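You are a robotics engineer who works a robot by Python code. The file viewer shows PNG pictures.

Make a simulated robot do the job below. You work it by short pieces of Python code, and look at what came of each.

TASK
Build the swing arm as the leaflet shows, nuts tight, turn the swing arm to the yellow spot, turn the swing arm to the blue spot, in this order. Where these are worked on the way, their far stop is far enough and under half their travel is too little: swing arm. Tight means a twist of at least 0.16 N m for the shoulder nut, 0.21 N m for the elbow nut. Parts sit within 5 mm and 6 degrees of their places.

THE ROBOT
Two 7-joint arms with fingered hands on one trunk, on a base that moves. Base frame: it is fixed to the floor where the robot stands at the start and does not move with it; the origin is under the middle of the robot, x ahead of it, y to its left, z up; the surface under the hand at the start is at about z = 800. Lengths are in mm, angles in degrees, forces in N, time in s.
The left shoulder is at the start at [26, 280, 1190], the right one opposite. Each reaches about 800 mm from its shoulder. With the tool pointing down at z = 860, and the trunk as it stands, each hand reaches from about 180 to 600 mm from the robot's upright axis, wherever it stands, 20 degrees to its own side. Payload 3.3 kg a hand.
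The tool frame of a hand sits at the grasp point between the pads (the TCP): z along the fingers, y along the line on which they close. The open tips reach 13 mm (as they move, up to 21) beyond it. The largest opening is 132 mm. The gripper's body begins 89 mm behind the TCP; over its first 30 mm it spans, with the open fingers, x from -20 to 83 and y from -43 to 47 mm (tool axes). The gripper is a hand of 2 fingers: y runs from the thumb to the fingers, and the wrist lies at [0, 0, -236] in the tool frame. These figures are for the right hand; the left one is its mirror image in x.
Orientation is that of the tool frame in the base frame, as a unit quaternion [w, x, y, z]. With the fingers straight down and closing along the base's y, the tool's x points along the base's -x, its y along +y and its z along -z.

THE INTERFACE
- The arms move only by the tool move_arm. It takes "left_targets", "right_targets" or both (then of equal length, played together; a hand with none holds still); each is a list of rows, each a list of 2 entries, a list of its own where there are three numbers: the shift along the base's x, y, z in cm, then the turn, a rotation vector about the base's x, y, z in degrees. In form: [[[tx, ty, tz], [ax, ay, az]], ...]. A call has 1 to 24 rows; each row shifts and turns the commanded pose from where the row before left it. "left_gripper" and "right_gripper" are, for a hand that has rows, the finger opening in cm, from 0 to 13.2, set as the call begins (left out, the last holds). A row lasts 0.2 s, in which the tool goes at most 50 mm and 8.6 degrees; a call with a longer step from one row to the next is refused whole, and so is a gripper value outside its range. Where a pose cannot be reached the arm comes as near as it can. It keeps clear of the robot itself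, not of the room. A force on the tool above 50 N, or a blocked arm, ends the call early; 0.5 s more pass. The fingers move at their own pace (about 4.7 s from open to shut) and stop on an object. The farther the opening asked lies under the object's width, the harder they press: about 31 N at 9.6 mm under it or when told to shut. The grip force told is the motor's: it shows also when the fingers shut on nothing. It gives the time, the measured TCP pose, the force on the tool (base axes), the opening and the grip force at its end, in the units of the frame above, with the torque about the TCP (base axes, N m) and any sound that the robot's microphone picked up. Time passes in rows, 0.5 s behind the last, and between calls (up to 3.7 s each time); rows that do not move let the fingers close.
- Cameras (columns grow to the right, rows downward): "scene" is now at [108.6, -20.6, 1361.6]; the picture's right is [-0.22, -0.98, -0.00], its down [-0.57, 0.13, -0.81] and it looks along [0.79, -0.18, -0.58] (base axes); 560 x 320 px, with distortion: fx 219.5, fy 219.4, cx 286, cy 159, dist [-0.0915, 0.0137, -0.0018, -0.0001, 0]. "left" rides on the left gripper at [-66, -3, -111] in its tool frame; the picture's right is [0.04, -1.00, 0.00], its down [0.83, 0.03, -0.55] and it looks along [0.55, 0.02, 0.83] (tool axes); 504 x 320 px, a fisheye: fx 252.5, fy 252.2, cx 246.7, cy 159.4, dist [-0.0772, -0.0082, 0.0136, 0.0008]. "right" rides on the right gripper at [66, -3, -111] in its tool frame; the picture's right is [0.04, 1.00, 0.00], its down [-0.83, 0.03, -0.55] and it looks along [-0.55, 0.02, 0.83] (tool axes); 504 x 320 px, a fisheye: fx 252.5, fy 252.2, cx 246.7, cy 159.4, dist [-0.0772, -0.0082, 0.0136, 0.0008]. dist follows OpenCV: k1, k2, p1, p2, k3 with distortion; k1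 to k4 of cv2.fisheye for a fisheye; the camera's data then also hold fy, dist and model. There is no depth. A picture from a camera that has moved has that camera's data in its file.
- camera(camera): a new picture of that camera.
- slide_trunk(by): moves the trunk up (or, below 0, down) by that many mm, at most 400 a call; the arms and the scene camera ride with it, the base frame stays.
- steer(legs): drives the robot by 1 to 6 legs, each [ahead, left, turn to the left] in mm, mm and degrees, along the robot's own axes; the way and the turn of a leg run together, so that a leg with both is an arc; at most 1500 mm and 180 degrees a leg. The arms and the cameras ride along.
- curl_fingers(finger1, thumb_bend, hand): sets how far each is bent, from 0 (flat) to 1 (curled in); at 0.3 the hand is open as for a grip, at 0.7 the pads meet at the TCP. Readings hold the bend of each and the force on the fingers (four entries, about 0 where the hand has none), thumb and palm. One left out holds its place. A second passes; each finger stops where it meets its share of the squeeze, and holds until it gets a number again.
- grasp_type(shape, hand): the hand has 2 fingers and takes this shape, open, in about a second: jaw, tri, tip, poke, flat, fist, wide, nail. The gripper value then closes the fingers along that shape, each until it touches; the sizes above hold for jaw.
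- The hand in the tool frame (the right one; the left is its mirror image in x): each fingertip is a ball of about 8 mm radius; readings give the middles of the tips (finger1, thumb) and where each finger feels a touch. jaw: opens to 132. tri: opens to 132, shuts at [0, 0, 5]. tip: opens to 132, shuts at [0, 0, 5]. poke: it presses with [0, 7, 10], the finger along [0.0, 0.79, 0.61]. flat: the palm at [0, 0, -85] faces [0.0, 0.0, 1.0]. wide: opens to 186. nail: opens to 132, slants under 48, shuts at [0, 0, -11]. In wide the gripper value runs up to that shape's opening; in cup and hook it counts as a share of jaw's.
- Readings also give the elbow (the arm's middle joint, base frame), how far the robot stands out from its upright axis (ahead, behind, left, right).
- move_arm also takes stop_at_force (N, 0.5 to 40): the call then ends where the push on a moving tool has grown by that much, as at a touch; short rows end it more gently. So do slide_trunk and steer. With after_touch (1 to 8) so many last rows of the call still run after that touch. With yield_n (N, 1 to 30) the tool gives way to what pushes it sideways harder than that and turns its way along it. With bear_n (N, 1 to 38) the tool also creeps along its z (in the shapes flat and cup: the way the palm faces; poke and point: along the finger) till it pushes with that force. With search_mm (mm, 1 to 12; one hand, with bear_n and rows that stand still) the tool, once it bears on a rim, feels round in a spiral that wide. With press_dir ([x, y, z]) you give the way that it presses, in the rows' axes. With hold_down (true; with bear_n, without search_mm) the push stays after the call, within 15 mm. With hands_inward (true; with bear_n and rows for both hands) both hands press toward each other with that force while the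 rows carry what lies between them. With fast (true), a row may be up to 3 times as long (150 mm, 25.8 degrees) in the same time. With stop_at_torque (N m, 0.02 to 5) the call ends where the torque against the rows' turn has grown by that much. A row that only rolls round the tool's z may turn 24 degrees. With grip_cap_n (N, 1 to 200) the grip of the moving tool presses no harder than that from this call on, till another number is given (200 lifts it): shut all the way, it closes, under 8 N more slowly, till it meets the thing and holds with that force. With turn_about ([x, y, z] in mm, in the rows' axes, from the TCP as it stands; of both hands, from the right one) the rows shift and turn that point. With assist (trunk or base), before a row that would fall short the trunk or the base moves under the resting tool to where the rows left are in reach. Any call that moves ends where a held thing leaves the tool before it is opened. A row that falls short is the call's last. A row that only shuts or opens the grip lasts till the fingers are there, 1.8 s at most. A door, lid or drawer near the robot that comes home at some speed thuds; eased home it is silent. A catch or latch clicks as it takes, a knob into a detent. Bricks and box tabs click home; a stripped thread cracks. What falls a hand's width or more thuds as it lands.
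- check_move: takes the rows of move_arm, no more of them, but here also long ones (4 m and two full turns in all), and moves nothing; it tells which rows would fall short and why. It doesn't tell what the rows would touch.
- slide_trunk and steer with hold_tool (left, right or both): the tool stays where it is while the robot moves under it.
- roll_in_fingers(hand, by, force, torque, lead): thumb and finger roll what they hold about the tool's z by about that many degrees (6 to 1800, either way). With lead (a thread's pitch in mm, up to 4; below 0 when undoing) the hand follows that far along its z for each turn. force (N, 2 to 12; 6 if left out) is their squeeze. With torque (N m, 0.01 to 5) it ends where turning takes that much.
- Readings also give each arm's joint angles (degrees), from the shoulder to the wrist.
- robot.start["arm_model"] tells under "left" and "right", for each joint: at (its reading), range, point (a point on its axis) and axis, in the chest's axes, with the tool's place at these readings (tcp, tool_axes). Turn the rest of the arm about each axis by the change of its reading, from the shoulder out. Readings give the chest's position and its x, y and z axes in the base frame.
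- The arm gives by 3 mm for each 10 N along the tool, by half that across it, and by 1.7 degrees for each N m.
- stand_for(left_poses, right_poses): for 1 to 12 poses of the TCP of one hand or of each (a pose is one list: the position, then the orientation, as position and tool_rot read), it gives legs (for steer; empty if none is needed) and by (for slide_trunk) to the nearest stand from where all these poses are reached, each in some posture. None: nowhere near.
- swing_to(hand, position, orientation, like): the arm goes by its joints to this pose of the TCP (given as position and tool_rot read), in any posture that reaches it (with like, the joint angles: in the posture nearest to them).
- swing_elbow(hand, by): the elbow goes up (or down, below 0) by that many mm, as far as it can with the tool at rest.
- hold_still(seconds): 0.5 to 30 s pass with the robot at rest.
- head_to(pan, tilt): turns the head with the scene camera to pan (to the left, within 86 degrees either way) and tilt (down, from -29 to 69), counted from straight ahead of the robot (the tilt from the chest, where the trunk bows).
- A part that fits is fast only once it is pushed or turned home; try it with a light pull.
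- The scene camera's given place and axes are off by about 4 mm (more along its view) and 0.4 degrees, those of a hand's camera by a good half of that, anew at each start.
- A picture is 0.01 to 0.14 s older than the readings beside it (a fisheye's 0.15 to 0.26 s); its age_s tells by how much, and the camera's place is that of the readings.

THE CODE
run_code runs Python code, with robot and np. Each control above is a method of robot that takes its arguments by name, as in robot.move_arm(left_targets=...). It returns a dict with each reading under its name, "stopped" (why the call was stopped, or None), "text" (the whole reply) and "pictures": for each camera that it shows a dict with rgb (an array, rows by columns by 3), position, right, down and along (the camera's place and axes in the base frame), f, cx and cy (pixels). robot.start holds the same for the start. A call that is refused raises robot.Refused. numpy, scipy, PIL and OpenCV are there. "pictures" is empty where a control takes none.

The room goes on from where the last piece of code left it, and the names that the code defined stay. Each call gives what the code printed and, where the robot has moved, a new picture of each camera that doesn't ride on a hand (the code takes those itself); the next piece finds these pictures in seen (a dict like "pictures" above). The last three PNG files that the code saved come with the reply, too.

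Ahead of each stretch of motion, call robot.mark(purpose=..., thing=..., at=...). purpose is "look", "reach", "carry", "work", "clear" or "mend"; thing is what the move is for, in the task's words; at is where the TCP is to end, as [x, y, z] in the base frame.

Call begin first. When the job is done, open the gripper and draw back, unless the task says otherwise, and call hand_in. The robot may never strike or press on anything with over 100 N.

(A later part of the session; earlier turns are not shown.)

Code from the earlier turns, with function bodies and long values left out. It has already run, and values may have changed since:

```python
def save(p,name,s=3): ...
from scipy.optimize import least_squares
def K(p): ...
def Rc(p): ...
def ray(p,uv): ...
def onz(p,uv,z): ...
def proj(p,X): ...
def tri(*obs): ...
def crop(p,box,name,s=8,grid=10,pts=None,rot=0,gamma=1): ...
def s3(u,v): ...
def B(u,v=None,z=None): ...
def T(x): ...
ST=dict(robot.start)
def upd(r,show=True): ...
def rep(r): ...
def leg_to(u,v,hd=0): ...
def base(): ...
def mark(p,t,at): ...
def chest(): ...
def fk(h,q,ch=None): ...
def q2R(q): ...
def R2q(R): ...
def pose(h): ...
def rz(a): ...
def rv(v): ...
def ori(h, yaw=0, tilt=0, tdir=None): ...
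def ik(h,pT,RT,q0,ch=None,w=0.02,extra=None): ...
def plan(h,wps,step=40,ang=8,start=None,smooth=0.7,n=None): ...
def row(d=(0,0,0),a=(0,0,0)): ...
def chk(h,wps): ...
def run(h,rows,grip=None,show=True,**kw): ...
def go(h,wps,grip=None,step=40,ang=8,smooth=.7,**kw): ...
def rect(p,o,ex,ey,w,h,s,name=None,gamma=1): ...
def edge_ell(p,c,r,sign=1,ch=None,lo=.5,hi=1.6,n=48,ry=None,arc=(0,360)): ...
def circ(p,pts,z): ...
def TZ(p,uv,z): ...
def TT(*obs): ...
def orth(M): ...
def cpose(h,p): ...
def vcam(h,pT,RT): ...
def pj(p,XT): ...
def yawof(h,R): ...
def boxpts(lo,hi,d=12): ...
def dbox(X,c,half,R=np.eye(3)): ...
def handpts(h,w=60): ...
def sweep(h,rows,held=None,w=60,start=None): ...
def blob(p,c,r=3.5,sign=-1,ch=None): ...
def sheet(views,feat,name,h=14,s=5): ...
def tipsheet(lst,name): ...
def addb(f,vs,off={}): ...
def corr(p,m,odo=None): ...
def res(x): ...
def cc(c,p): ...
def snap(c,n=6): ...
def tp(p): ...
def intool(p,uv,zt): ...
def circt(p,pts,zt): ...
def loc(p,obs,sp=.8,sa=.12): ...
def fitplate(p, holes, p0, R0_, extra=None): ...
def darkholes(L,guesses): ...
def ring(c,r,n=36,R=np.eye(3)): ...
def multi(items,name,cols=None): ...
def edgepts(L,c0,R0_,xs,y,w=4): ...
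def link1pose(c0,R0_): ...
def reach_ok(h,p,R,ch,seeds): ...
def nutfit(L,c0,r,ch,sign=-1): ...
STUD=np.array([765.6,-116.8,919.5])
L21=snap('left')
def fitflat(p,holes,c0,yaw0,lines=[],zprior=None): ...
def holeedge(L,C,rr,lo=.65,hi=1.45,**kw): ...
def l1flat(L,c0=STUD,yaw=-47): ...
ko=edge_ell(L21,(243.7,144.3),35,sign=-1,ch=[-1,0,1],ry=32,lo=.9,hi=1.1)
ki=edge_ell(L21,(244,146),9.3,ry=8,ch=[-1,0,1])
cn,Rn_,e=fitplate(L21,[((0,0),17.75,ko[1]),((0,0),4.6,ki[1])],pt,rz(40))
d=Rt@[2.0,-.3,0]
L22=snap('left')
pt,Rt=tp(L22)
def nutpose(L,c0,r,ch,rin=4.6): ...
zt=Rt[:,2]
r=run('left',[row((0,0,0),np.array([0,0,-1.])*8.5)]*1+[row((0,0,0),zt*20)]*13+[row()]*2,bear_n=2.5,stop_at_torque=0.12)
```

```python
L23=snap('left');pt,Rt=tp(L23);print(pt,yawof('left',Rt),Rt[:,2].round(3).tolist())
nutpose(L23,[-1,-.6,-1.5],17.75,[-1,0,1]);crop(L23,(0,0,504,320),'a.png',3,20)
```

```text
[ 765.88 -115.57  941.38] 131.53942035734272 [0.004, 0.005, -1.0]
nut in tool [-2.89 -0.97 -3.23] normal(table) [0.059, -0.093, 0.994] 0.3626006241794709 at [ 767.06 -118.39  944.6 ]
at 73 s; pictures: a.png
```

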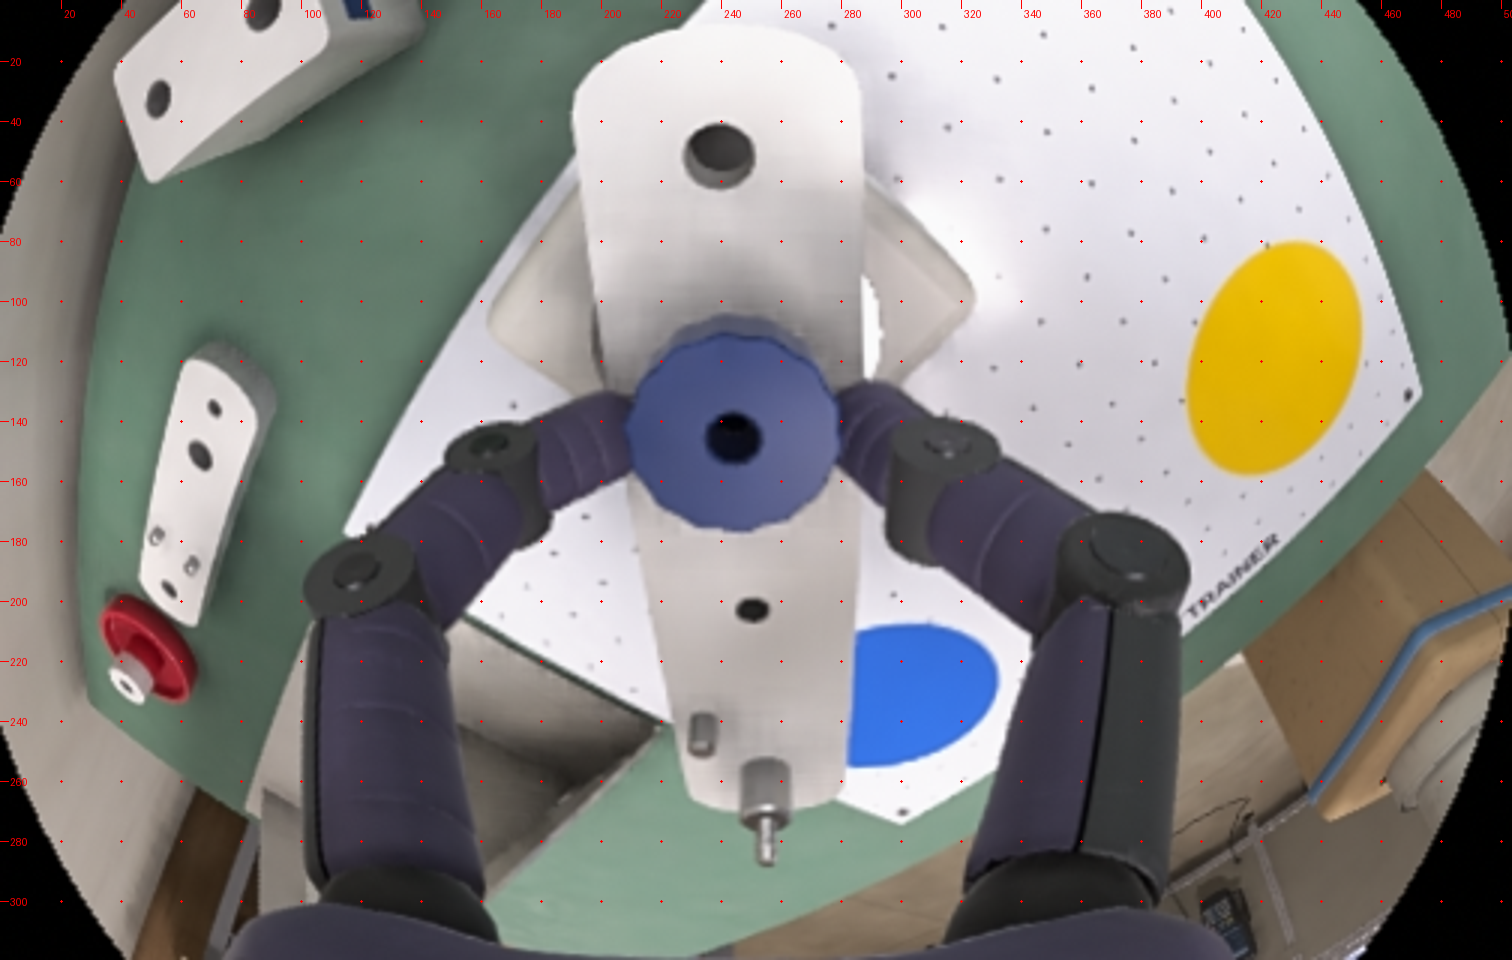

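```python
c,yw=l1flat(L23)
d=Rt@[1.7,.1,0]
r=run('left',[row((d[0],d[1],0))]+[row()]*5,bear_n=2)
L24=snap('left');c,yw=l1flat(L24);nutpose(L24,[-1,-.6,-1.5],17.75,[-1,0,1]);
```

```text
[ 765.49 -116.33  919.44] -47.14281432438815 0.12505851628300402 in tool [-0.33 -0.93 21.93] delta [ -0.39  -0.76 -21.94]
t 75.0 stopped: None
   left_mean force : [-0.41, 0.86, -0.27]
   left_touch : [[-1.2, 16.2, 4.8], [-1.6, -18.9, 3.6]]
   right_mean force : [0.0, 0.15, -0.15]
   left joints allow a turn about the tool's z of : [20.0, -330.0]
   left T [ 765.  -113.9  938.6] F [-2.1  0.4  0.7] M [ 0.01  0.07 -0.04] w 31.7 g 12.1 j [  93   73 -120  105  -63   -6 -154]
   right T [ 304.7 -651.4 1343.3] F [-0.2  0.1 -0.3] M [ 0.    0.   -0.01] w 131.9 g 0.0 j [ 157   19 -125   94  -84   60   58]
[ 764.33 -115.86  917.46] -46.740503605745914 0.12748084026043172 in tool [-1.82 -1.39 18.92] delta [  0.19  -2.2  -18.93]
nut in tool [-1.99 -0.99 -2.94] normal(table) [-0.01, 0.011, 1.0] 0.29012301449603134 at [ 764.72 -115.82  939.32]
at 75 s; pictures: scene, a.png
```

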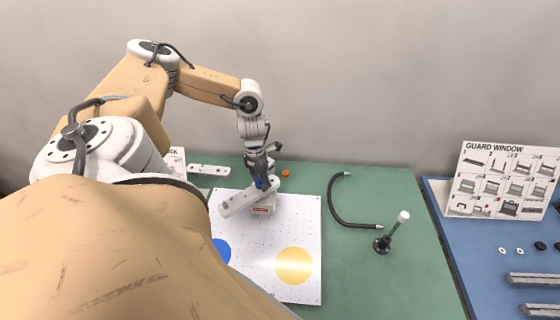

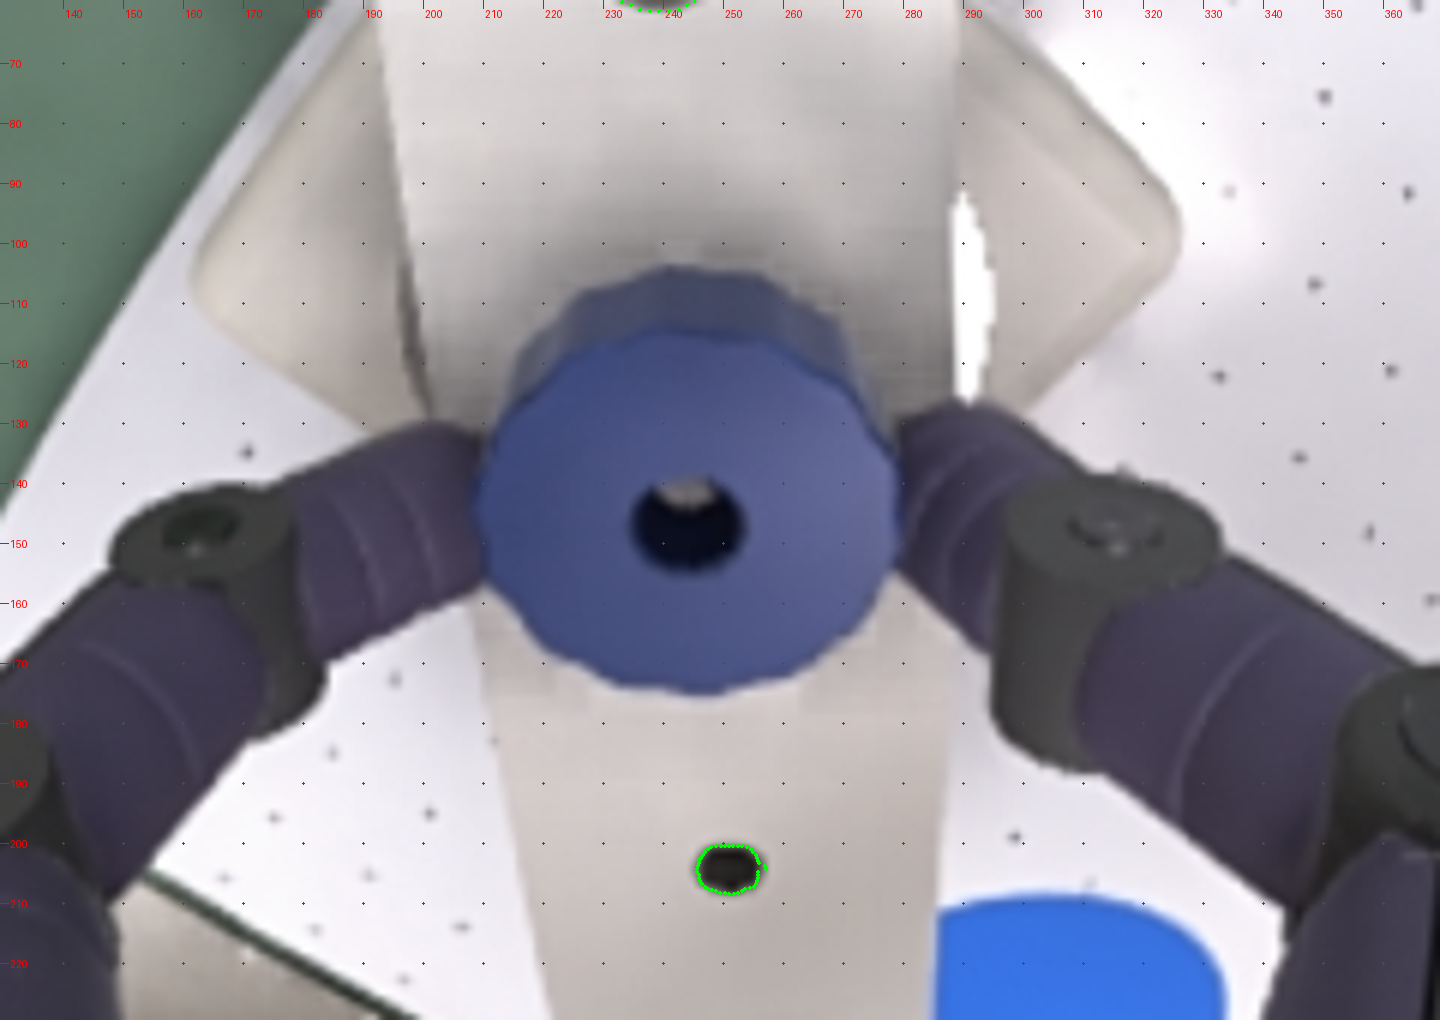

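```python
r=run('left',[row((0,0,-.8))]*7,stop_at_force=3)
L25=snap('left');c,yw=l1flat(L25);nutpose(L25,[-1,-.6,-1.5],17.75,[-1,0,1])
r=upd(robot.roll_in_fingers(hand='left',by=360,force=6,torque=0.2,lead=1.5));print(r['text'][-400:])
```

```text
t 76.2 stopped: stopped in row 4 (left hand): the force on the tool changed by as much as was asked; the commanded pose now lies on the row's line, as far along as the tool got
   left_touch : [[-1.2, 17.7, 4.0], [-2.6, -19.3, 4.6]]
   left joints allow a turn about the tool's z of : [20.0, -330.0]
   stopped in row 4 (left hand) : the force on the tool changed by as much as was asked; the commanded pose now lies on the row's line, as far along as the tool got
   left T [ 765.1 -113.8  938.6] F [-1.8  1.8  0.9] M [-0.07  0.07 -0.04] w 31.5 g 12.0 j [  93   73 -120  105  -63   -6 -154]
   right T [ 304.8 -651.5 1343.2] F [ 0.4  1.  -1. ] M [ 0.03  0.02 -0.02] w 131.9 g 0.0 j [ 156   18 -125   94  -84   60   58]
[ 764.27 -115.79  917.63] -46.69865848379932 0.12324258189054293 in tool [-1.75 -1.4  18.66] delta [  0.13  -2.15 -18.67]
nut in tool [-2.06 -1.04 -3.57] normal(table) [-0.013, 0.007, 1.0] 0.2960399356640061 at [ 764.74 -115.89  939.86]
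t 99.0 stopped: None
   left_mean force : [0.03, 0.24, -0.18]
   right_mean force : [0.06, -0.16, -0.03]
   fingers rolled : 360.0
   strokes : 3
   left T [ 765.8 -116.2  937.1] F [ 0.2  0.1 -0.5] M [-0.01  0.01  0.06] w 41.6 g 0.0 j [  60   74  -78  102  -75  -11 -158]
   right T [ 304.9 -651.5 1343.3] F [-0.  -0.6  0.1] M [ 0.    0.   -0.02] w 131.9 g 0.1 j [ 157   19 -125   94  -84   60   58]
18.6, -125.2, 93.9, -83.8, 60.2, 58.1]
right_elbow: [-68.0, -608.7, 1599.2]
trunk travel left (down, up): [-629.0, 132.0]
robot x, y, heading: [155.7, -301.5, -58.6]
stands out: [386.0, 310.0, 618.0, 420.0]
chest position: [160.9, -300.1, 1346.1]
chest axes: [[0.5216, -0.8532, -0.0057], [0.8532, 0.5216, -0.0014], [0.0042, -0.0041, 1.0]]
head pan, tilt: [50.1, 44.9]
fingers rolled: 360.0
strokes: 3
at 99 s; pictures: scene, a.png
```

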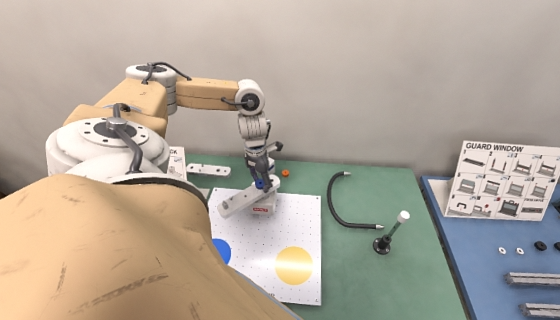

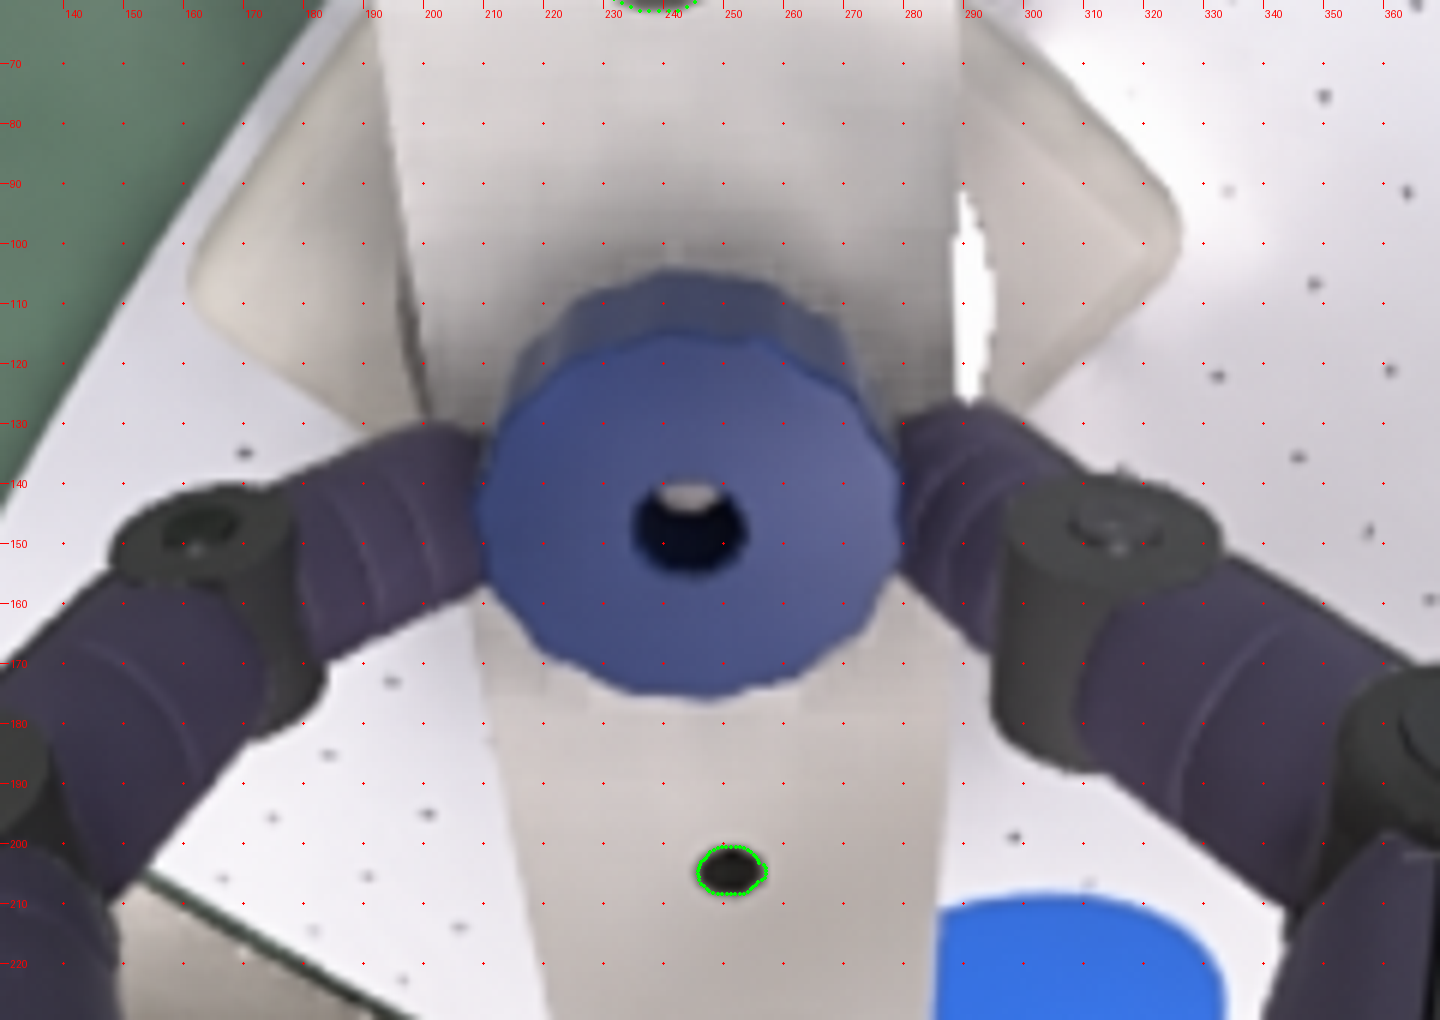

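```python
L26=snap('left');c,yw=l1flat(L26);nutpose(L26,[-1,-.6,-1.5],17.75,[-1,0,1]);
```

```text
[ 765.77 -116.46  919.42] -46.8080246970142 0.14330796405414303 in tool [ 1.43 -0.54 16.95] delta [ -1.4    0.7  -16.95]
nut in tool [ 1.72 -0.38 -2.45] normal(table) [0.022, -0.04, 0.999] 0.43678843981964843 at [ 765.75 -116.11  938.82]
at 99 s; pictures: a.png
```

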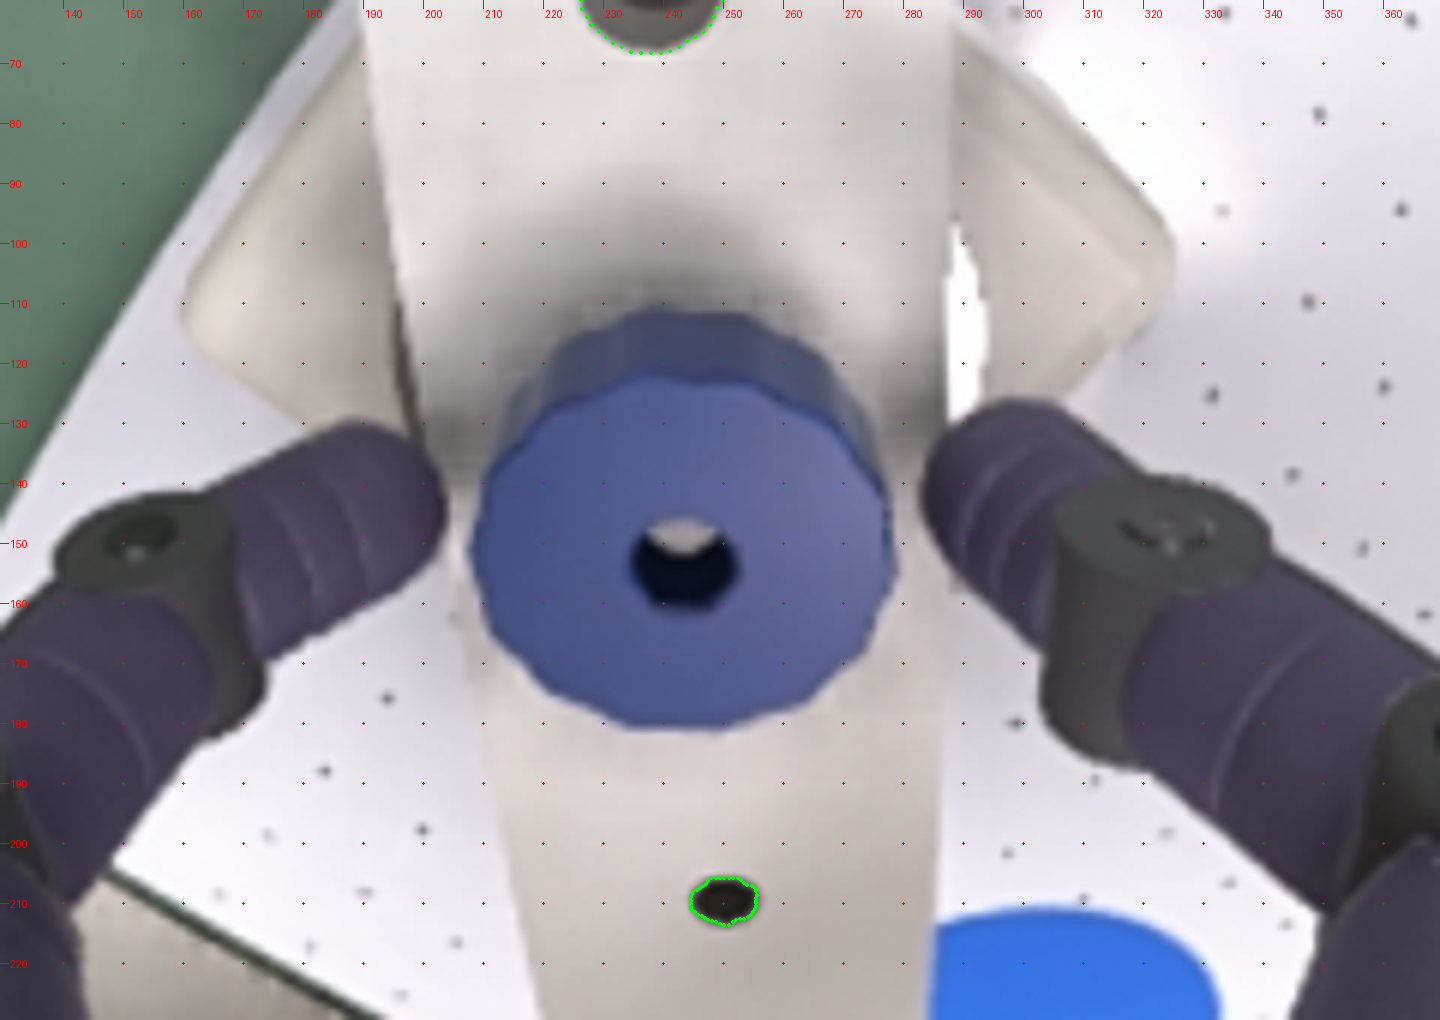

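```python
def spin(h,deg,dz=0,step=23,dxy=(0,0)):
    zt=tp(snap(h,1))[1][:,2]; zt=(zt+pose(h)[1][:,2])/2; zt/=np.linalg.norm(zt)
    n=int(np.ceil(abs(deg)/step)); return [row((dxy[0]/n,dxy[1]/n,dz/n),zt*deg/n)]*n
def stroke(w,dxy=(0,0),up=0,dz=-1.8,cap=6):
    j=ST['left_joint angles'][6]
    run('left',[row()]*(2 if ST['left_width']<w else 0)+spin('left',-(160-j),up,dxy=dxy),grip=w+7,show=False)
    run('left',[row()]*2,grip=w-9,grip_cap_n=cap,show=False)
    r=run('left',spin('left',ST['left_joint angles'][6]+160,dz),stop_at_torque=0.12);return r
r=stroke(35.5,dxy=(-1.2,.6))
```

```text
t 106.7 stopped: None
   left_touch : [[0.4, 18.2, 5.4], [-0.6, -17.8, 3.7]]
   left joints allow a turn about the tool's z of : [10.0, -330.0]
   left T [ 765.  -115.8  935.2] F [ 2.5 -2.1  0.5] M [0.04 0.   0.04] w 31.5 g 6.2 j [  64   74  -83  103  -73  -11 -158]
   right T [ 304.9 -651.8 1343.3] F [-0.8 -0.3 -0.6] M [0.01 0.   0.01] w 131.9 g 0.0 j [ 157   19 -125   94  -84   60   58]
at 107 s; pictures: scene
```

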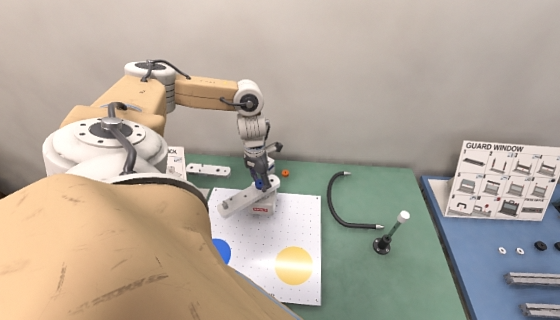

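```python
L27=snap('left');c,yw=l1flat(L27);nutpose(L27,[0,-.6,-1.5],17.75,[-1,0,1]);print(r['text'][-200:])
```

```text
[ 765.7  -116.15  918.89] -47.439763729921836 1.4030468610246614 in tool [-0.99  1.22 16.66] delta [  1.5    0.01 -16.66]
nut in tool [-0.73 -0.01 -3.78] normal(table) [-0.013, 0.003, 1.0] 0.29738457377711786 at [ 764.68 -116.7   939.33]
tands out: [386.0, 310.0, 618.0, 420.0]
chest position: [160.7, -301.9, 1347.0]
chest axes: [[0.5215, -0.8532, -0.0062], [0.8532, 0.5215, -0.0015], [0.0045, -0.0045, 1.0]]
head pan, tilt: [50.1, 44.9]
at 107 s; pictures: a.png
```

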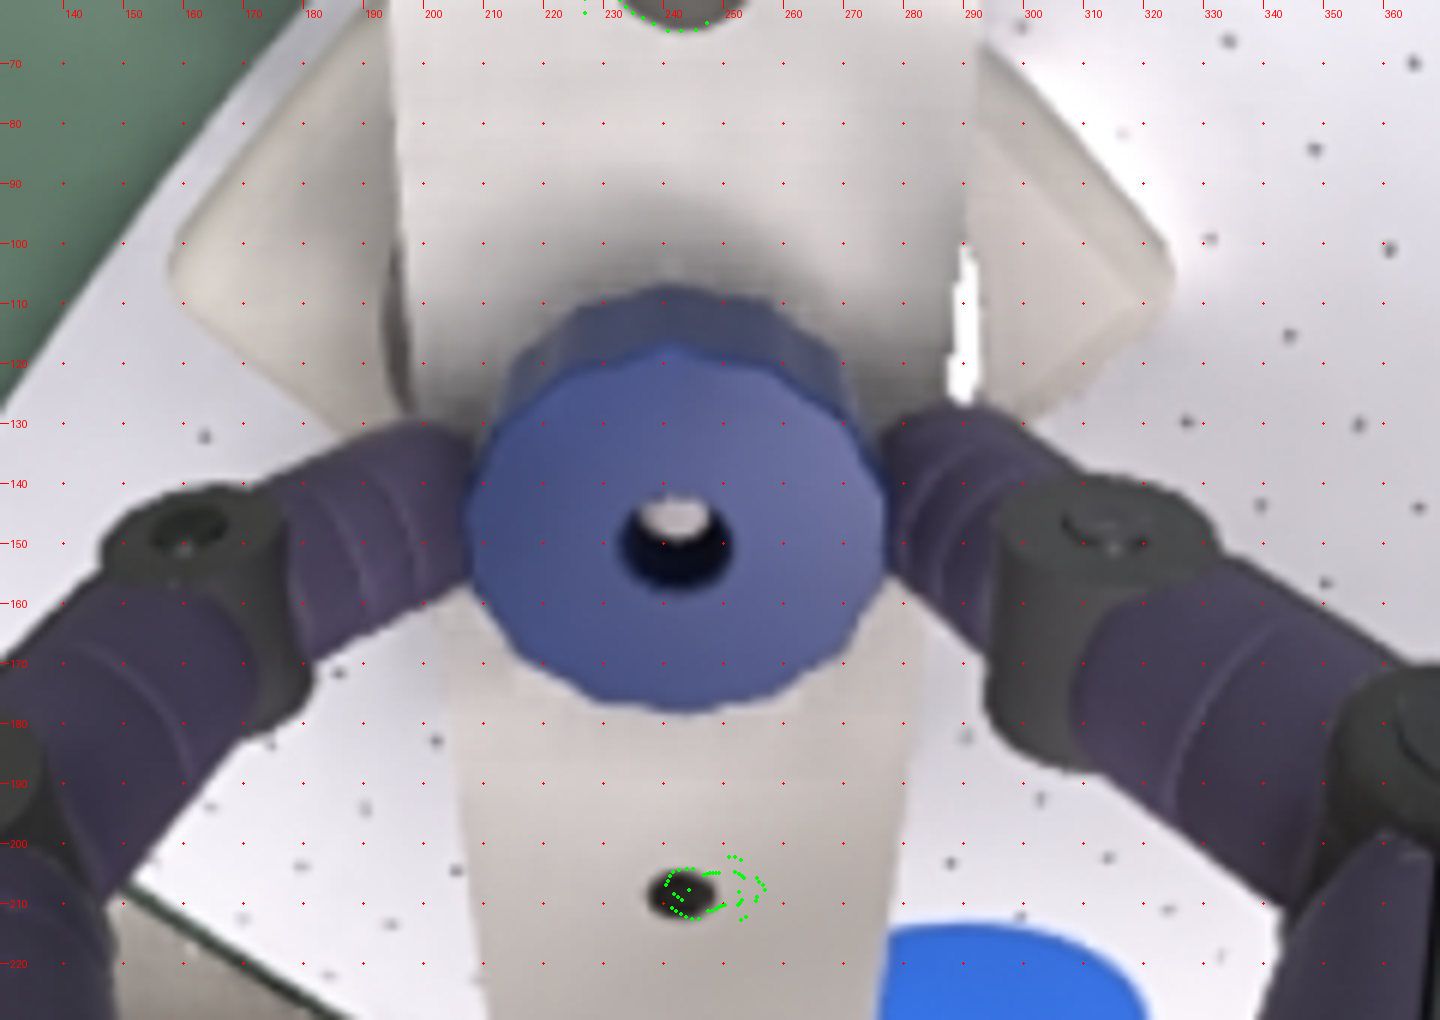

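```python
c,yw=l1flat(L27,STUD,-51)
r=stroke(35.5,dxy=(.7,-.5),up=.7,dz=-1.1)
```

```text
[ 764.34 -116.58  919.32] -52.064634541870454 0.10914818712988072 in tool [-0.43 -0.09 16.23] delta [  0.14  -0.42 -16.23]
t 115.3 stopped: None
   left_touch : [[-0.2, 17.3, 4.7], [-1.2, -16.5, 4.2]]
   left joints allow a turn about the tool's z of : [10.0, -330.0]
   left T [ 764.4 -116.6  933. ] F [2.  0.7 2.1] M [ 0.01 -0.05  0.05] w 31.3 g 5.9 j [  65   74  -84  102  -73  -10 -159]
   right T [ 304.8 -651.6 1343.3] F [ 0.9  0.6 -0.7] M [-0.03 -0.01  0.  ] w 131.9 g 0.0 j [ 157   19 -125   94  -84   60   58]
at 115 s; pictures: scene, a.png
```

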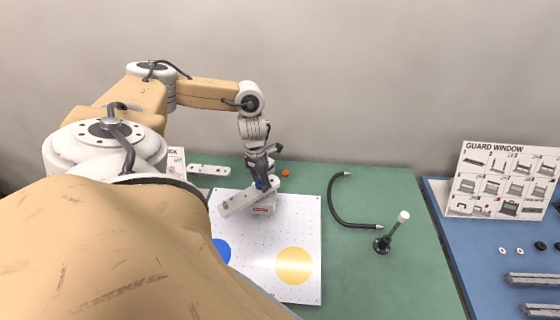

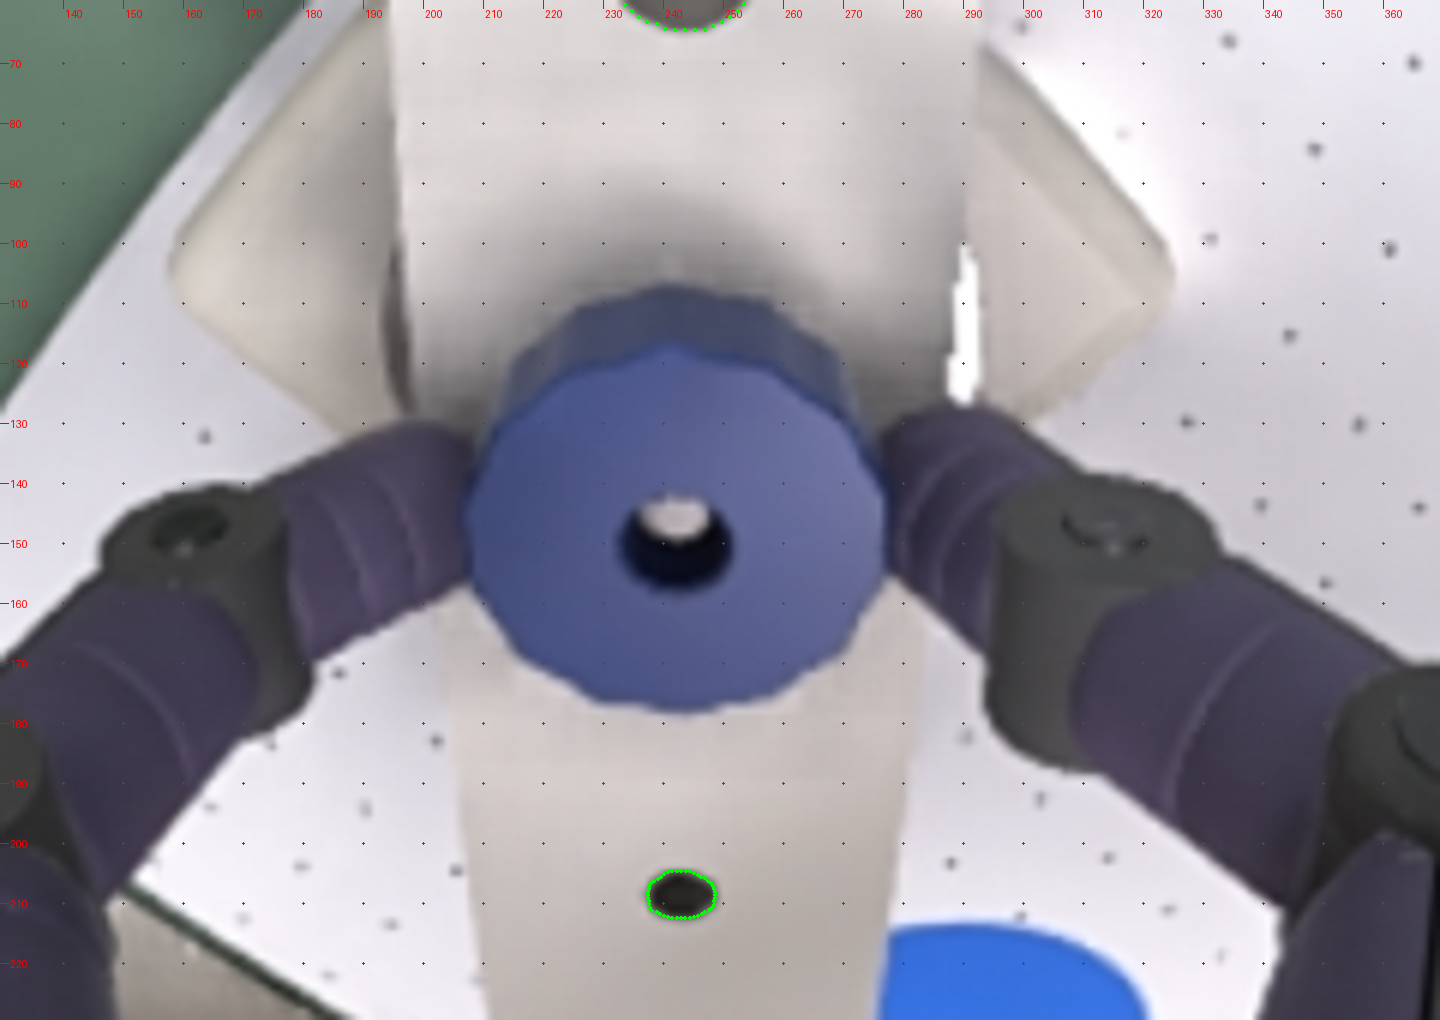

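```python
L28=snap('left');c,yw=l1flat(L28,STUD,-51);nutpose(L28,[0,-.6,-1.5],17.75,[-1,0,1]);
```

```text
[ 765.47 -116.3   918.59] -51.715445199934166 0.1187061735555397 in tool [-0.69  0.31 14.57] delta [  0.59  -0.32 -14.57]
nut in tool [-0.97  0.27 -4.51] normal(table) [-0.024, 0.001, 1.0] 0.31532760823028566 at [ 765.73 -116.55  937.67]
at 115 s; pictures: a.png
```

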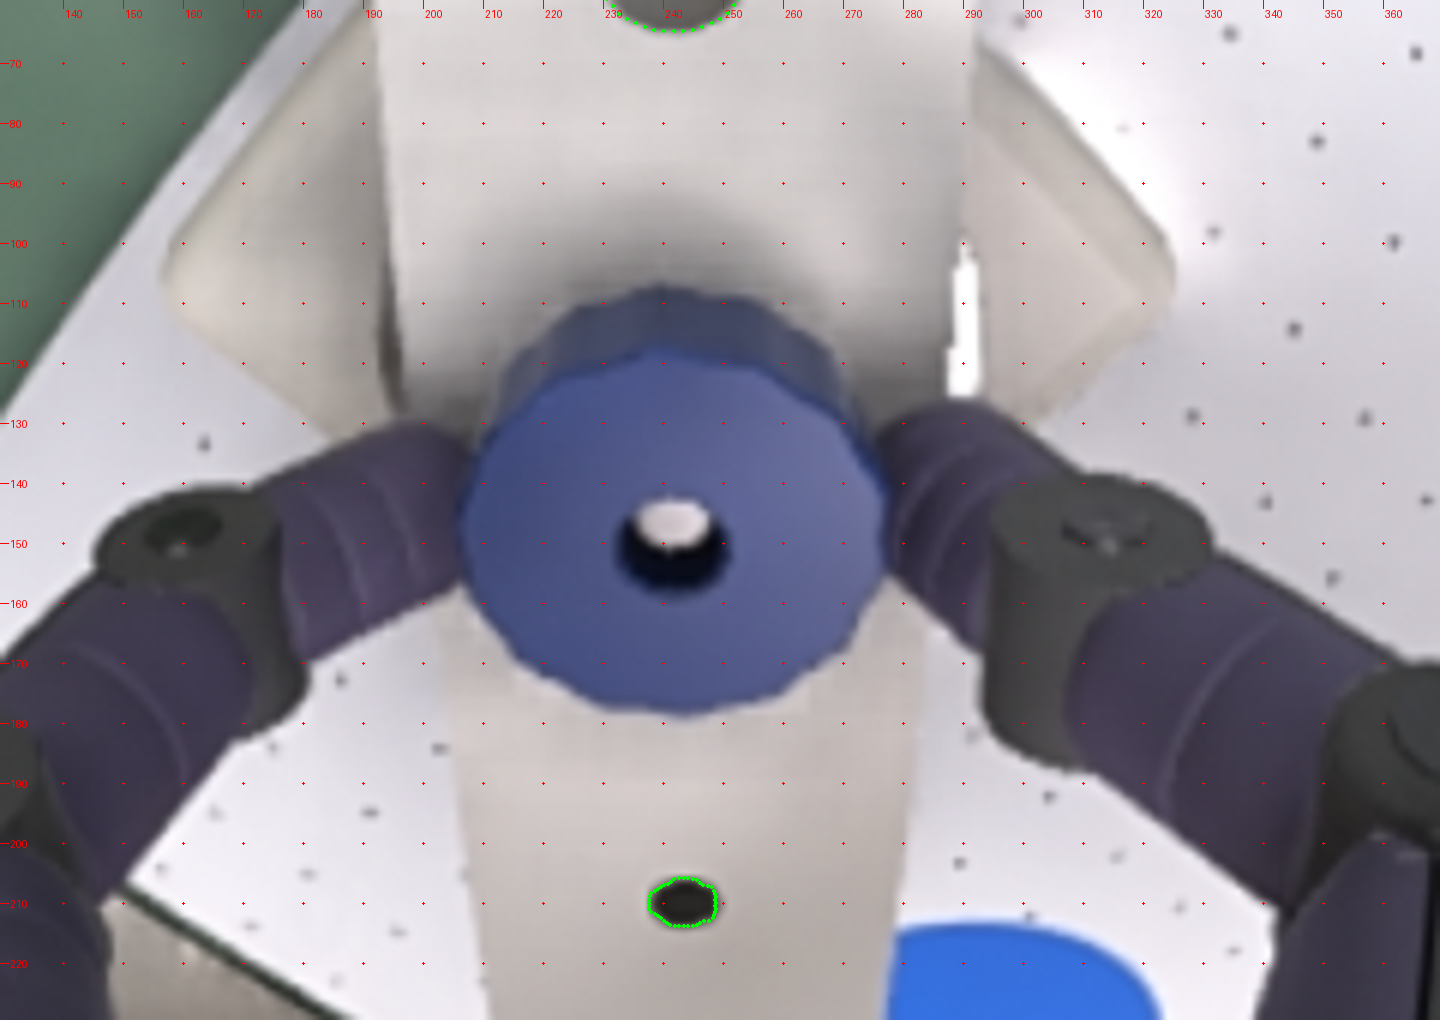

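```python
def l1dz(L):
    c,yw=l1flat(L,STUD,-52);return tp(L)[0][2]-c[2]
hgt=14.6
for i in range(4):
    r=stroke(35.5,up=float(np.clip(16.9-hgt,0,2.5)),dz=-1.1)
    if r['stopped'] or abs(r['left_wrist_torque'][2])>.11: break
    L=snap('left');hgt=l1dz(L);nutpose(L,[0,-.3,-2.5],17.75,[-1,0,1])
L=snap('left');crop(L,(130,60,370,230),'a.png',6,10)
```

```text
t 123.8 stopped: None
   left_touch : [[-0.7, 18.8, 5.1], [-1.4, -16.2, 4.9]]
   left joints allow a turn about the tool's z of : [10.0, -330.0]
   left T [ 764.2 -116.6  937. ] F [-1.6  1.   0.2] M [0.02 0.01 0.11] w 31.6 g 5.6 j [  66   74  -85  102  -74  -10 -158]
   right T [ 304.8 -651.5 1343.2] F [-0.4 -0.   0.1] M [0.05 0.01 0.  ] w 131.9 g 0.0 j [ 156   18 -125   94  -84   60   58]
[ 765.38 -114.69  918.51] -52.16430014938861 0.12292410994220138 in tool [-1.07  0.55 15.73] delta [  0.92  -0.38 -15.75]
nut in tool [-1.11  0.79 -2.35] normal(table) [-0.006, 0.002, 1.0] 0.3390389517533633 at [ 765.82 -114.65  936.59]
t 132.2 stopped: None
   left_touch : [[-0.8, 18.0, 5.3], [-1.3, -17.2, 5.2]]
   left joints allow a turn about the tool's z of : [10.0, -330.0]
   left T [ 763.1 -114.9  934.4] F [-1.1  0.1  0.5] M [0.01 0.01 0.1 ] w 31.0 g 5.8 j [  66   74  -86  102  -73  -10 -158]
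   right T [ 304.9 -651.8 1343.1] F [0.1 0.  0.4] M [0.02 0.03 0.01] w 131.9 g 0.1 j [ 156   18 -125   94  -84   60   58]
[ 764.37 -117.02  920.1 ] -52.29042777906765 0.279391345013432 in tool [-1.61 -2.25 16.1 ] delta [ -0.87  -2.65 -16.09]
nut in tool [-2.28  0.23 -3.46] normal(table) [-0.021, -0.003, 1.0] 0.3339752729830059 at [ 766.95 -115.95  939.63]
t 139.8 stopped: stopped in row 7 (left hand): the torque grew by the amount asked; the commanded pose is now the measured one
   left_touch : [[0.3, 17.7, 4.6], [0.9, -17.3, 4.5]]
   left joints allow a turn about the tool's z of : [200.0, -150.0]
   stopped in row 7 (left hand) : the torque grew by the amount asked; the commanded pose is now the measured one
   left T [ 764.  -114.4  936.3] F [-2.5  3.9  0.1] M [ 0.05 -0.04 -0.07] w 29.7 g 5.4 j [ 58  74 -76 102 -76 -11  25]
   right T [ 304.6 -651.6 1343.2] F [-0.   0.9 -0.3] M [0. 0. 0.] w 131.9 g 0.0 j [ 156   18 -125   94  -84   60   58]
at 140 s; pictures: scene, a.png
```

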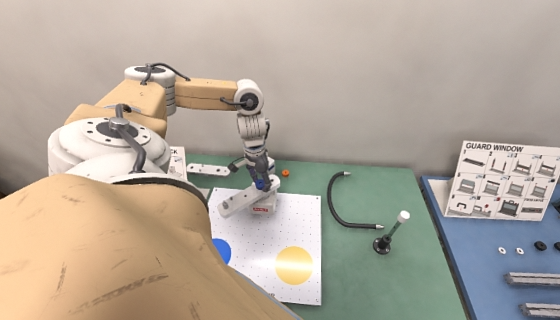

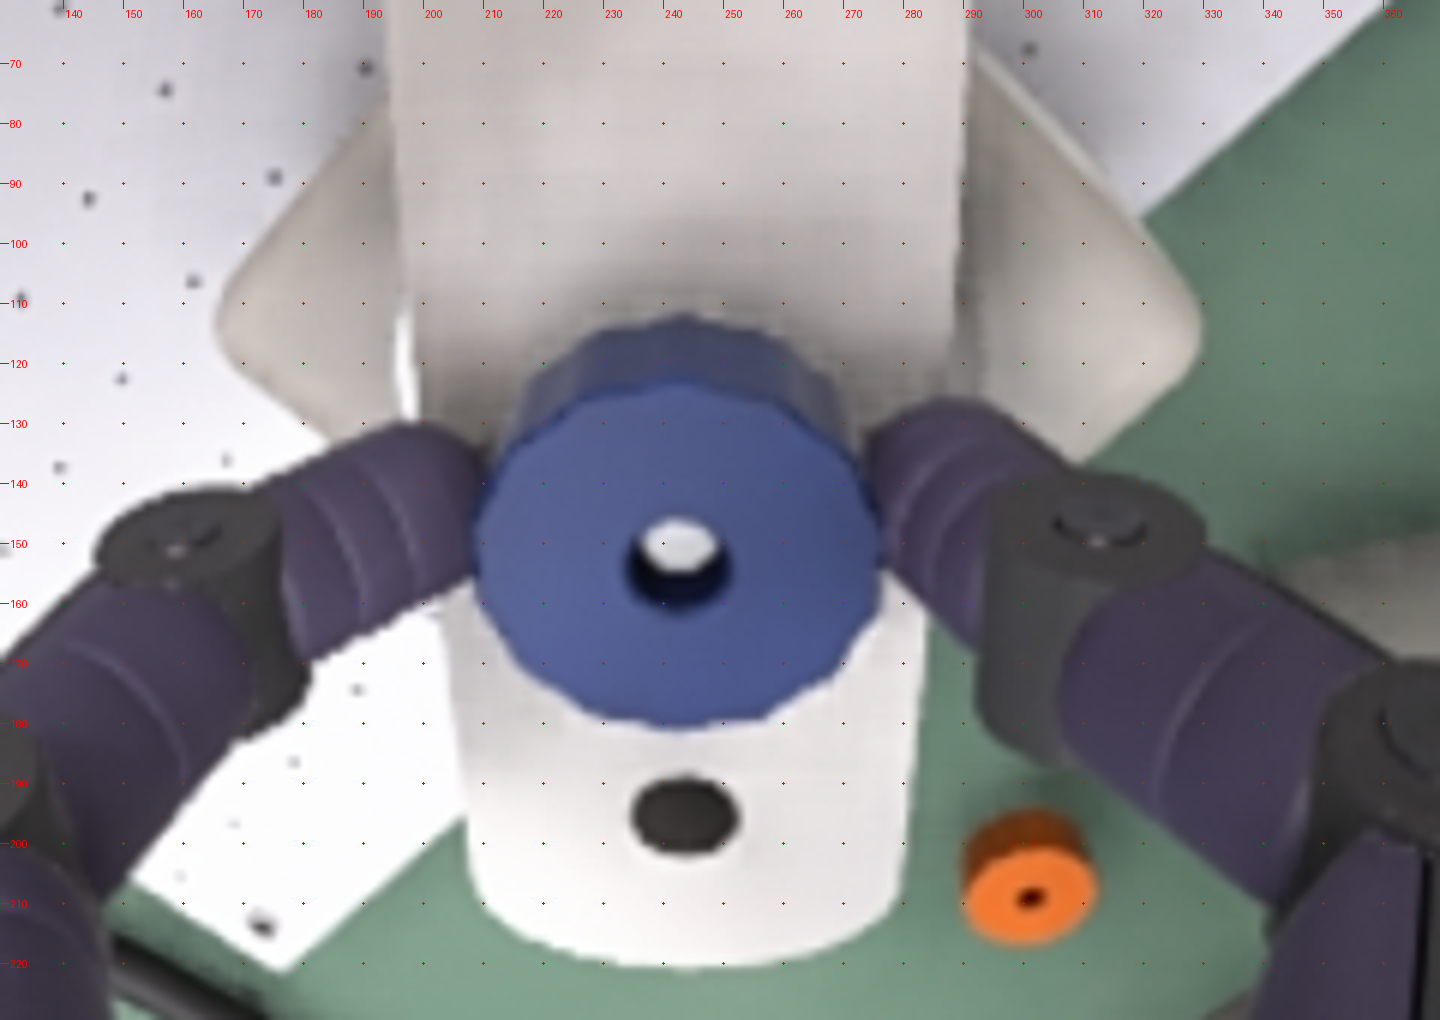

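```python
L=snap('left');c,yw=l1flat(L,STUD,-52);nutpose(L,[2,-.3,-1],17.75,[-1,0,1]);d=c-tp(L)[0]
run('left',[row()]+[row((d[0],d[1],d[2]+15))]+[row()]*2,grip=41,show=False)
r=run('left',[row()]*4,grip=24,grip_cap_n=22)
LA=snap('left');c,yw=l1flat(LA,STUD,-52)
r=run('left',spin('left',48,step=2),stop_at_torque=0.24)
LB=snap('left')
multi([(LA,(180,90,310,210),6,10),(LB,(180,90,310,210),6,10)],'a.png')
```

```text
[ 767.22 -114.9   919.26] -50.22725329708814 0.34479258706157667 in tool [ 2.74 -2.25 16.85] delta [  3.38  -0.35 -16.88]
nut in tool [3.94 0.43 0.16] normal(table) [-0.018, -0.007, 1.0] 0.3520817830694514 at [ 766.37 -117.6   935.97]
t 142.9 stopped: None
   left_mean force : [-0.38, -0.08, -0.19]
   left_touch : [[-1.0, 19.1, 4.6], [1.0, -16.3, 3.6]]
   right_mean force : [0.05, -0.01, -0.04]
   left joints allow a turn about the tool's z of : [200.0, -150.0]
   left T [ 768.7 -116.3  934.8] F [-0.8  0.1  0.7] M [0.   0.03 0.1 ] w 31.2 g 21.5 j [ 58  74 -76 100 -75 -11  25]
   right T [ 304.8 -651.6 1343.3] F [-0.6 -0.1 -0.2] M [ 0.04  0.02 -0.01] w 131.9 g 0.0 j [ 156   19 -125   94  -84   60   58]
[ 767.41 -115.23  917.82] -50.14535519683321 0.7247380191924113 in tool [-0.3  -0.03 15.79] delta [ -0.35   0.15 -15.79]
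t 146.1 stopped: stopped in row 7 (left hand): the torque grew by the amount asked; the commanded pose is now the measured one
   left_touch : [[-0.8, 19.2, 5.0], [-1.1, -14.7, 4.0]]
   left joints allow a turn about the tool's z of : [180.0, -160.0]
   stopped in row 7 (left hand) : the torque grew by the amount asked; the commanded pose is now the measured one
   left T [ 770.1 -119.5  933.1] F [ 1.5 -3.6  0.2] M [-0.01  0.02  0.21] w 30.2 g 21.4 j [ 58  74 -76 101 -74 -11  13]
   right T [ 304.1 -650.8 1343.2] F [-0.8  0.7  0.7] M [-0.    0.01  0.01] w 131.9 g 0.1 j [ 157   19 -125   94  -84   60   58]
at 146 s; pictures: scene, a.png
```

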